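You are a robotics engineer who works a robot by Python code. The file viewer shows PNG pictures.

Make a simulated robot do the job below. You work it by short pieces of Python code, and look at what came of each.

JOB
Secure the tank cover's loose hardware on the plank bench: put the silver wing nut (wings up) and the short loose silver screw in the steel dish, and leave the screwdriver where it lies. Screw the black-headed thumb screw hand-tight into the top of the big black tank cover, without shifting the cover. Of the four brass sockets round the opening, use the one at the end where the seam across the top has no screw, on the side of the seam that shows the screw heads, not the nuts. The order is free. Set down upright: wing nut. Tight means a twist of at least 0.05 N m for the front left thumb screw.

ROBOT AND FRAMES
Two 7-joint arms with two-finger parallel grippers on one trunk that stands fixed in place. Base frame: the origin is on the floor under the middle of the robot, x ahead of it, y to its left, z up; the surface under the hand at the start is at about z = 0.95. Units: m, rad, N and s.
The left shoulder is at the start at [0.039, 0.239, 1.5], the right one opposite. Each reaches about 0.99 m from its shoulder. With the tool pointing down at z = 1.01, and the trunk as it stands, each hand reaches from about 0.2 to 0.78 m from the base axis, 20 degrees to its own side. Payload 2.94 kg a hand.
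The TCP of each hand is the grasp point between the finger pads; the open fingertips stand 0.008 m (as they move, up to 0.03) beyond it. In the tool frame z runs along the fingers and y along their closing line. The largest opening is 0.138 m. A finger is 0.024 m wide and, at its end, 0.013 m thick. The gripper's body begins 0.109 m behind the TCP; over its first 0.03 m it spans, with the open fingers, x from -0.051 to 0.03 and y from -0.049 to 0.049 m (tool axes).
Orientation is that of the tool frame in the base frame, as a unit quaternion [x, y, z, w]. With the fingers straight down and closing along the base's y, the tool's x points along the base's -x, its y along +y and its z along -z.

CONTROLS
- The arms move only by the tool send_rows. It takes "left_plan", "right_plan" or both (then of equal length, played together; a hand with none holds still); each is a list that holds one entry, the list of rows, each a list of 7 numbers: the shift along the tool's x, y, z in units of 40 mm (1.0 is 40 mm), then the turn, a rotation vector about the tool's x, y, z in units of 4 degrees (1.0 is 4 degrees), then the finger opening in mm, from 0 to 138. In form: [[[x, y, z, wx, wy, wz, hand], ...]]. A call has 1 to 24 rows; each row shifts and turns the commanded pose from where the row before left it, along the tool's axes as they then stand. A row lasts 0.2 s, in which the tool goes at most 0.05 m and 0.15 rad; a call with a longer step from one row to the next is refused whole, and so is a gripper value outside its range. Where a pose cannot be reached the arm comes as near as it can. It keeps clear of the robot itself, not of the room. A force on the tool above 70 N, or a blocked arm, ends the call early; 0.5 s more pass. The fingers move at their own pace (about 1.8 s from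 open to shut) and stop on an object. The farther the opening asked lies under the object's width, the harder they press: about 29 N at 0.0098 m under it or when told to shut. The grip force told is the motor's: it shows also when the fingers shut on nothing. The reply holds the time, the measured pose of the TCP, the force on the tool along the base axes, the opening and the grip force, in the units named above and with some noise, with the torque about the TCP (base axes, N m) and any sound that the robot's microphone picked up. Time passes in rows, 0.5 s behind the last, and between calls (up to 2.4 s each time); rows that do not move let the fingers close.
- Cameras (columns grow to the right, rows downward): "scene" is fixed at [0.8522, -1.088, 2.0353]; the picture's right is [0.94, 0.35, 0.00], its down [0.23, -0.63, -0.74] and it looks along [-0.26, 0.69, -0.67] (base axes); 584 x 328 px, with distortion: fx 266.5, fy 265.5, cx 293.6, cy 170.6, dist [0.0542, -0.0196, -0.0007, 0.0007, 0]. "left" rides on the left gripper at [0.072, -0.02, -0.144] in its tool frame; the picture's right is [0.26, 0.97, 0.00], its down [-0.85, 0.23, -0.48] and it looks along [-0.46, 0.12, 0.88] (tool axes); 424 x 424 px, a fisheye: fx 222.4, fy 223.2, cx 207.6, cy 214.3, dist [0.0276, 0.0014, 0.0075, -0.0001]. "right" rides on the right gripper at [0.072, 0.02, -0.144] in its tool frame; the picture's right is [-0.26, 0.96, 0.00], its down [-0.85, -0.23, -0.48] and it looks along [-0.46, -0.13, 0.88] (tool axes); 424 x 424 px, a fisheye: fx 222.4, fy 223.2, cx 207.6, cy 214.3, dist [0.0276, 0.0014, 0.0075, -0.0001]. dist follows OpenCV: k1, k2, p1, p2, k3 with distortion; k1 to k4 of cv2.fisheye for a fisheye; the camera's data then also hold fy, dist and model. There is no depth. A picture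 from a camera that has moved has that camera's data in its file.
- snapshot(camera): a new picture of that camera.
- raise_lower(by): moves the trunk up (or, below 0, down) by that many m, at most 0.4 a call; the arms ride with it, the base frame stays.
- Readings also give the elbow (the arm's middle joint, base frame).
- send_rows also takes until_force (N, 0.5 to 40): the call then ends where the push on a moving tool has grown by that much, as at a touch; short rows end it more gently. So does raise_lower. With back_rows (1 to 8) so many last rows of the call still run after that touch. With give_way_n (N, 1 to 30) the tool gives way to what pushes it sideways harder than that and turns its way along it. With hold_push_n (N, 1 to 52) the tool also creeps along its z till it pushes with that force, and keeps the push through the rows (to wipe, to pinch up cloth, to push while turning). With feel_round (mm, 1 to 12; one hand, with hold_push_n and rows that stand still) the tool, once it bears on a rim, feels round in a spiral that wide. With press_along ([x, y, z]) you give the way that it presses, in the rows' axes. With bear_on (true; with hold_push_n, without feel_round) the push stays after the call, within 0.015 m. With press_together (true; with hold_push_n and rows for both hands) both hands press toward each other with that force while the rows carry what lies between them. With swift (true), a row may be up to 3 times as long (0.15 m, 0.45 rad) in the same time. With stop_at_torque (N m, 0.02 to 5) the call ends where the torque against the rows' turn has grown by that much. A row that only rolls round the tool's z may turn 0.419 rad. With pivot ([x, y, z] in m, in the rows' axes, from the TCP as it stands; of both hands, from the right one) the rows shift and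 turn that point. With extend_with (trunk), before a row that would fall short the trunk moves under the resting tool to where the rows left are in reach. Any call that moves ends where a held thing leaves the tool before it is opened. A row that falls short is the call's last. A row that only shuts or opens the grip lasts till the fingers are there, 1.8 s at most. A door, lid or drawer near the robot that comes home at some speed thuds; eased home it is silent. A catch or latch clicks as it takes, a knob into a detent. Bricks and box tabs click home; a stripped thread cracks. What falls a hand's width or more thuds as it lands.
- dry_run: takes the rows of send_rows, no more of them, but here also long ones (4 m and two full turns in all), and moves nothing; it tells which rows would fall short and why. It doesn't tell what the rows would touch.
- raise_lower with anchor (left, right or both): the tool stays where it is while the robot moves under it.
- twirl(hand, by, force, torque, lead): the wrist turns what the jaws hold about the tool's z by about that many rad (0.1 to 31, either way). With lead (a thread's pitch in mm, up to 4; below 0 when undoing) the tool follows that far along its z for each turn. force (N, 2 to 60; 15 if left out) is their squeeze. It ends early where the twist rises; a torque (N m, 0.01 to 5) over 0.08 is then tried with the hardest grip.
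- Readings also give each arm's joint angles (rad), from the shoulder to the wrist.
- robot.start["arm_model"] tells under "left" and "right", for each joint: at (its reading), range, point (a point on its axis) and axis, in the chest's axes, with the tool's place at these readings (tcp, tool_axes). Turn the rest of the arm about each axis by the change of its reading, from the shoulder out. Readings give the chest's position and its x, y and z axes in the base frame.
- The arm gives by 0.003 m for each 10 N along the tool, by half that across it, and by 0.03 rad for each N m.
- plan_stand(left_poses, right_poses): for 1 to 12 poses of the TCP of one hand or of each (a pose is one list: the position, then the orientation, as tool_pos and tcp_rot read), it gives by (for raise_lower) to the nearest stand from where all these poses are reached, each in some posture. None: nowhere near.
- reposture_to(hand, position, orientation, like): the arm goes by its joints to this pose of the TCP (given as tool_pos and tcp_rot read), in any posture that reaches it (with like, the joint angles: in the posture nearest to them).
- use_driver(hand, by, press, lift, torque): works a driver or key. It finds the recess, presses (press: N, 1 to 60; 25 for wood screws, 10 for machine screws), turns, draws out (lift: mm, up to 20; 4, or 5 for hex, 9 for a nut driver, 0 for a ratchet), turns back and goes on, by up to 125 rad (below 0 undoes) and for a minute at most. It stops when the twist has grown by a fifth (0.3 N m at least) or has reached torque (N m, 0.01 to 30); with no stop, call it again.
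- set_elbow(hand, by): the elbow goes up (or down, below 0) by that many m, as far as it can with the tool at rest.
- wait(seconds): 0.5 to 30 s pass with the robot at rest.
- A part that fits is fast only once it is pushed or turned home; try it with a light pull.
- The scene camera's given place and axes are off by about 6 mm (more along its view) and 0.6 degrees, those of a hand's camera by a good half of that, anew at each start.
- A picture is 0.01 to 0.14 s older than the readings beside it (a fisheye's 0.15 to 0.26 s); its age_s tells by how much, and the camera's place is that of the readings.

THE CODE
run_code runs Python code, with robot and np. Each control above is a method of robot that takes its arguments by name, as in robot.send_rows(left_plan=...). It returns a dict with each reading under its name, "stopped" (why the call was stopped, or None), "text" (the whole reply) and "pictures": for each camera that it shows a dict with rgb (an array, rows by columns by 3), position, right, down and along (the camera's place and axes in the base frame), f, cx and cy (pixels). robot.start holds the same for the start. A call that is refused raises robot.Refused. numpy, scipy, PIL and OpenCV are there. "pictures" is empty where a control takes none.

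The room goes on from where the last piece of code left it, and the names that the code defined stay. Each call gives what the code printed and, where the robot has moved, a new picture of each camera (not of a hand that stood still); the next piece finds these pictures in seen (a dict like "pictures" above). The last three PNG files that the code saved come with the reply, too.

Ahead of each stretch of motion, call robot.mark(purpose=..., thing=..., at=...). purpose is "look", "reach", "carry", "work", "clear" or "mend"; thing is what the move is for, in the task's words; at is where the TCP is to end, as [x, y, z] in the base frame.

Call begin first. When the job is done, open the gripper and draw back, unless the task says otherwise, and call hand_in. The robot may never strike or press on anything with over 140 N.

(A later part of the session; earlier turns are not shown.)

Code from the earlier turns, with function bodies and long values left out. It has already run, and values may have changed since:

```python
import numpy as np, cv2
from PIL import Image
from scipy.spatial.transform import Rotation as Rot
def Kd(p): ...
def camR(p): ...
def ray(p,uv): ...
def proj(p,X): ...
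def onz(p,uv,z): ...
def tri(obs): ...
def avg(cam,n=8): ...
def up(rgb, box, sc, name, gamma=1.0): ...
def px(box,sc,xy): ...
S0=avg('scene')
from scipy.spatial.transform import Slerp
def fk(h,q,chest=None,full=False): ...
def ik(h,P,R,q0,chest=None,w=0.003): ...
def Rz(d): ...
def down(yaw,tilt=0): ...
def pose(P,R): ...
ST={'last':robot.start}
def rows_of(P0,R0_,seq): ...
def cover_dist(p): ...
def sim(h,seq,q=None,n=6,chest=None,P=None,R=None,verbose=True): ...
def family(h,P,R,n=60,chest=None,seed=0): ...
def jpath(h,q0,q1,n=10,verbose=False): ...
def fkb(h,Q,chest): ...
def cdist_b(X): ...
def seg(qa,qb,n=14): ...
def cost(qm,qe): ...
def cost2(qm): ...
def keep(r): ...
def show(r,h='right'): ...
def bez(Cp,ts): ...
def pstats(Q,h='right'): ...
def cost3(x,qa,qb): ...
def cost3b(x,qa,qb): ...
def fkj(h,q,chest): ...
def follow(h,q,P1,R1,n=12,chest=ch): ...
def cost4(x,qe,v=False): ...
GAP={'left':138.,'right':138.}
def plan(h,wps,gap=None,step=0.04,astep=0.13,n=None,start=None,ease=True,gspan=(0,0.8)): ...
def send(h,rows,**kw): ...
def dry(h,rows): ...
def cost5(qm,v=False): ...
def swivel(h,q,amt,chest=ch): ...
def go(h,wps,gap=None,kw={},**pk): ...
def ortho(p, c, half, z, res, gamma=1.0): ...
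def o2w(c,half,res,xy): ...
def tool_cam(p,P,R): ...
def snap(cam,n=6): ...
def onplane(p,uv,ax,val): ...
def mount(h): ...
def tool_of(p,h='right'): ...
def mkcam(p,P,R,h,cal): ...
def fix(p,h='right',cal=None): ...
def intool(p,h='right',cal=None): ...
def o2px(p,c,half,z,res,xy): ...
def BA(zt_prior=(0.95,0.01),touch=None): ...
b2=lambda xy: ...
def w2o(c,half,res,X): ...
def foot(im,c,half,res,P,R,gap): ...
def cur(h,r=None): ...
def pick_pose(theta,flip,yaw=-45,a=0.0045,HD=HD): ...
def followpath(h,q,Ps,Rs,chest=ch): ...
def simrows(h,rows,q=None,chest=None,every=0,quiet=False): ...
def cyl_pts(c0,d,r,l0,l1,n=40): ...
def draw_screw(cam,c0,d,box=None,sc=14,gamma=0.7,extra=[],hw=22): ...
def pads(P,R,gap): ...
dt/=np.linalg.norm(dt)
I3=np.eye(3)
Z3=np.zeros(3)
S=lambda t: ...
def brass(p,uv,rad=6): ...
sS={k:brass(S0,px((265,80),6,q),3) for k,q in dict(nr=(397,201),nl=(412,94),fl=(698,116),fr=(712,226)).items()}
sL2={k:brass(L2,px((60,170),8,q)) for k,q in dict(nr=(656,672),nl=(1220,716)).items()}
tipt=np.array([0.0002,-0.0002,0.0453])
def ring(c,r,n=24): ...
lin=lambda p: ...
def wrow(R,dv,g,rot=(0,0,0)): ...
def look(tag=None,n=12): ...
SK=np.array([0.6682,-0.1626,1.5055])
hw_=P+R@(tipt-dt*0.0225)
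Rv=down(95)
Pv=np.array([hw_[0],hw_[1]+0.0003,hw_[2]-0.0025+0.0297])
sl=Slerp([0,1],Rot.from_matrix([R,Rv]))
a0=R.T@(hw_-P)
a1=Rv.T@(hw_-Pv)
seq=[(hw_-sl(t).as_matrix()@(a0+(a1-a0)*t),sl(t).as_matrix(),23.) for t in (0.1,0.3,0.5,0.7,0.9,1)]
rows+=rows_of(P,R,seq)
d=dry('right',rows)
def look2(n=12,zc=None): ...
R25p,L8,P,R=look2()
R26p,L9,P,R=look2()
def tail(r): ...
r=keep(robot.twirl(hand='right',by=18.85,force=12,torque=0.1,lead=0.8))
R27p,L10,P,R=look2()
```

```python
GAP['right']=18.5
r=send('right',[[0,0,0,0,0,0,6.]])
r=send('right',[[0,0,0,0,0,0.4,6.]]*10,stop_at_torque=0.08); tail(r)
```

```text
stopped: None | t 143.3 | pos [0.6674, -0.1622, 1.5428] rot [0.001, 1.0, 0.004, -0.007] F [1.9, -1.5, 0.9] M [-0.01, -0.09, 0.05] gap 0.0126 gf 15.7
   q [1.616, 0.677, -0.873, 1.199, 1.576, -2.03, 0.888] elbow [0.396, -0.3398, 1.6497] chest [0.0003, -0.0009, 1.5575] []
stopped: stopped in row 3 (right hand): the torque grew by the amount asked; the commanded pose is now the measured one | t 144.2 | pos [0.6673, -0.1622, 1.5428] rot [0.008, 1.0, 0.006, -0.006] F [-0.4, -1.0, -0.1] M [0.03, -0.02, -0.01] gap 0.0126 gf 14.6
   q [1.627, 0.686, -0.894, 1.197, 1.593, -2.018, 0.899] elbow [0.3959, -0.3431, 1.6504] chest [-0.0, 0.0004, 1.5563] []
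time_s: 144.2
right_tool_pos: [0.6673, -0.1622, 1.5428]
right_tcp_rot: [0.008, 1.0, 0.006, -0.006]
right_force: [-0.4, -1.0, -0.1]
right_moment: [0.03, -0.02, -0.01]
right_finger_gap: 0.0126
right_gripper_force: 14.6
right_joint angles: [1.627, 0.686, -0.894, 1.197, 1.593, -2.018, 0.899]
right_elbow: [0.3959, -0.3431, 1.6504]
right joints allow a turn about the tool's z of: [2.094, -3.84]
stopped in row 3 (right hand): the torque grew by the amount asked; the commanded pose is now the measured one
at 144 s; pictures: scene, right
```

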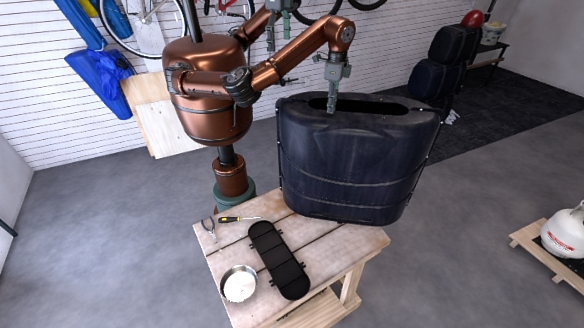

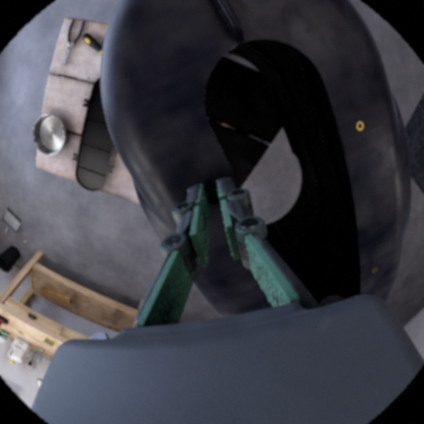

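```python
r=send('right',[[0,0,0,0,0,0.3,6.]]*4+[[0,0,0,0,0,0,6.]]*2); tail(r)
ms=[r['right_moment']]
for _ in range(3):
    r=keep(robot.wait(seconds=0.5)); ms.append(r['right_moment'])
print(ms); tail(r)
```

```text
stopped: None | t 145.5 | pos [0.6665, -0.1625, 1.5423] rot [0.048, 0.999, 0.004, -0.005] F [2.2, -1.0, 2.7] M [-0.01, -0.08, 0.1] gap 0.0126 gf 15.3
   q [1.681, 0.728, -1.025, 1.211, 1.689, -1.937, 0.981] elbow [0.3887, -0.3512, 1.6727] chest [0.0003, -0.001, 1.558] []
time_s: 145.5
right_tool_pos: [0.6665, -0.1625, 1.5423]
right_tcp_rot: [0.048, 0.999, 0.004, -0.005]
right_force: [2.2, -1.0, 2.7]
right_mean force: [2.04, -0.64, 1.86]
right_moment: [-0.01, -0.08, 0.1]
right_finger_gap: 0.0126
right_gripper_force: 15.3
right_joint angles: [1.681, 0.728, -1.025, 1.211, 1.689, -1.937, 0.981]
right_elbow: [0.3887, -0.3512, 1.6727]
right joints allow a turn about the tool's z of: [2.094, -3.84]
[[-0.01, -0.08, 0.1], [-0.03, -0.07, 0.11], [-0.02, -0.08, 0.1], [0.01, -0.04, 0.08]]
time_s: 147.0
right_tool_pos: [0.6665, -0.1625, 1.5423]
right_tcp_rot: [0.048, 0.999, 0.004, -0.005]
right_force: [2.1, -1.5, 2.2]
right_mean force: [2.16, -1.28, 1.65]
right_moment: [0.01, -0.04, 0.08]
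right_finger_gap: 0.0126
right_gripper_force: 15.7
right_joint angles: [1.681, 0.73, -1.023, 1.211, 1.691, -1.939, 0.981]
right_elbow: [0.3889, -0.3508, 1.6712]
at 147 s; pictures: scene, right
```

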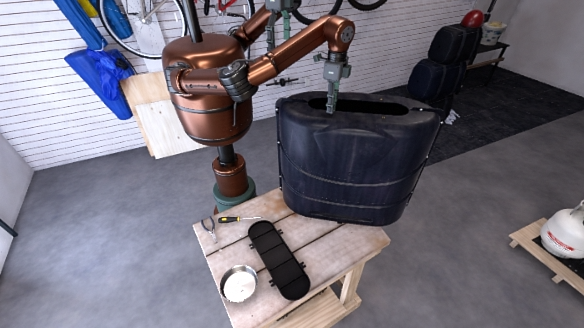

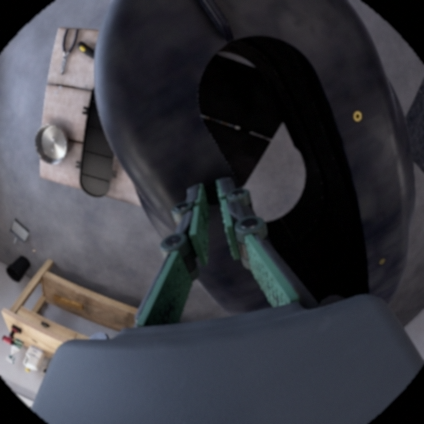

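```python
P,R=cur('right')
robot.mark(purpose='clear',thing='black-headed thumb screw',at=[0.56,-0.38,1.61])
GAP['right']=28.
wps=[(P+[0,0,0.035],R),([0.62,-0.26,1.605],down(-5,-5)),([0.56,-0.38,1.61],down(-5,-8))]
rows=[[0,0,0,0,0,0,28.]]+plan('right',wps,gap=70,step=0.03)
simrows('right',rows); d=dry('right',rows); print(d)
if 'every row' in d: r=send('right',rows)
S4=snap('scene',10); L11=snap('left',10); R28p=snap('right',10)
a=np.asarray(S0['rgb'],np.float32)[80:328,180:460]; b=np.asarray(S4['rgb'],np.float32)[80:328,180:460]
Image.fromarray(np.clip(cv2.resize(np.hstack([b,np.abs(a-b)*3]),None,fx=3.4,fy=3.4,interpolation=cv2.INTER_CUBIC),0,255).astype(np.uint8)).save('a.png')
u=proj(fix(R28p),SK+[0,0,0.008])[0].astype(int); print(u)
up(R28p['rgb'],(u[0]-35,u[1]-35,min(424,u[0]+35),u[1]+35),12,'b.png',0.7)
u=proj(fix(R28p),np.array([0.474,-0.70,0.965]))[0].astype(int); print(u)
up(R28p['rgb'],(u[0]-35,u[1]-35,u[0]+35,u[1]+35),12,'c.png',1.3)
print({k:brass(S4,v,3)-v for k,v in sS.items() if k!='nr'}, brass(L11,sL2['nl'])-sL2['nl'])
```

```text
end q [ 1.55  1.34 -0.86  1.69  1.8  -1.96  0.87] elbow [ 0.25 -0.53  1.69] wrist [ 0.52 -0.38  1.86] clear 0.201 err 0.0000 maxJ6 2.00
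every row is in reach
stopped: None | t 150.5 | pos [0.5605, -0.3809, 1.6091] rot [0.046, 0.997, -0.003, 0.07] F [-0.2, -0.7, -0.8] M [0.02, 0.03, 0.01] gap 0.0696 gf 0.0
   q [1.801, 1.403, -1.223, 1.689, 1.904, -1.813, 0.824] elbow [0.2298, -0.5322, 1.7312] chest [0.0004, 0.0005, 1.5571] []
[374 182]
[108 113]
{'nl': array([-0.0447,  0.0118]), 'fl': array([-0.016 , -0.0188]), 'fr': array([-0.359 ,  0.0315])} [ 0.4493 -0.2584]
at 150 s; pictures: scene, right, a.png, b.png, c.png
```

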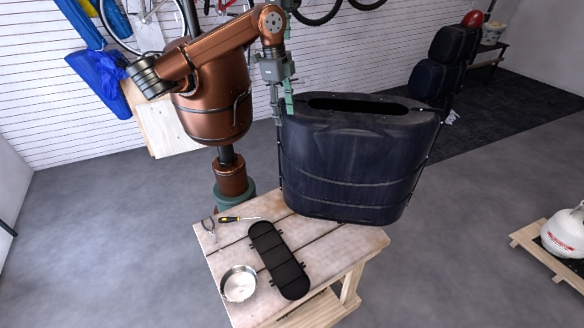

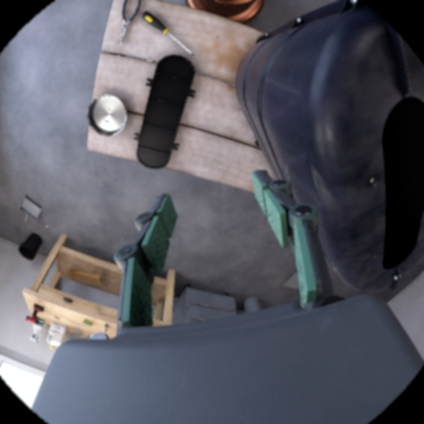

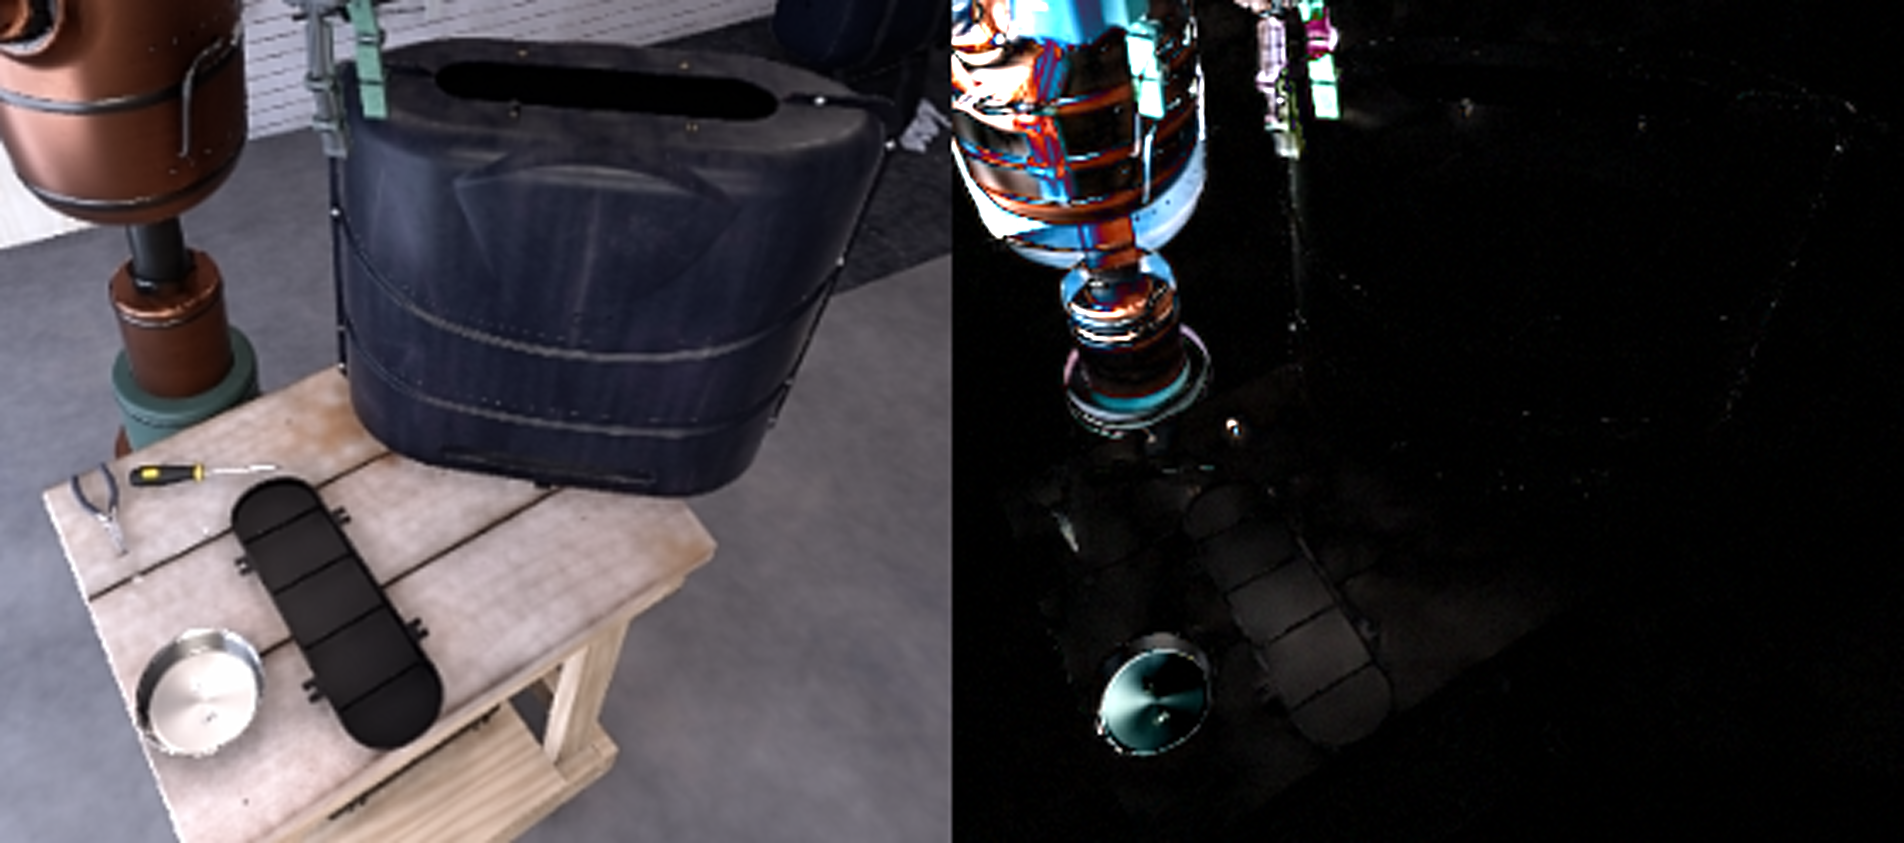

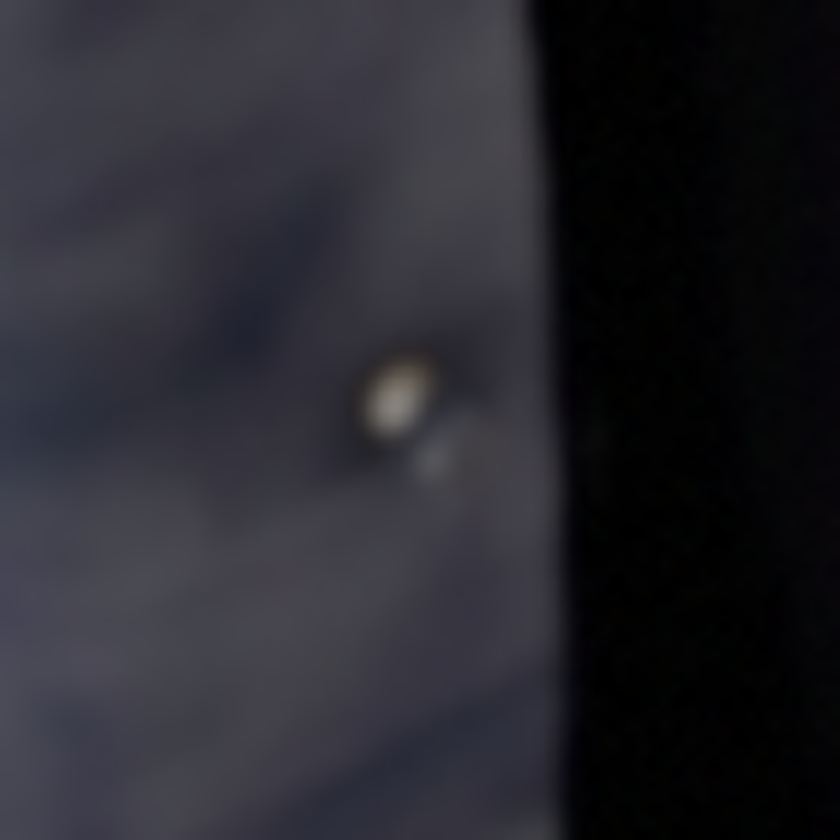

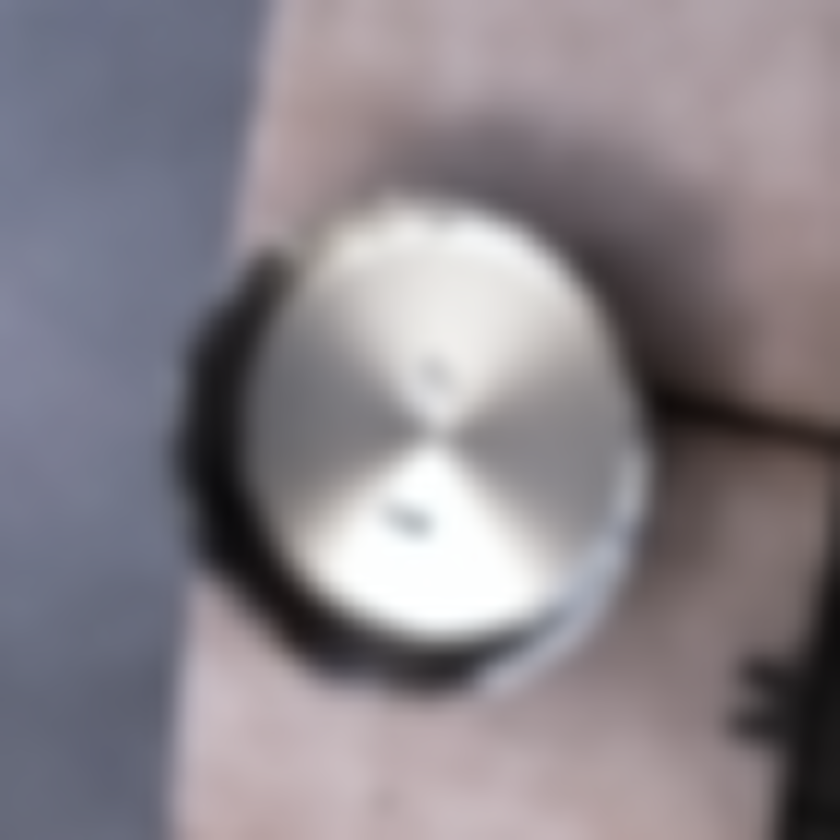

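Request:
hand_in()

```text
Handed in.
```

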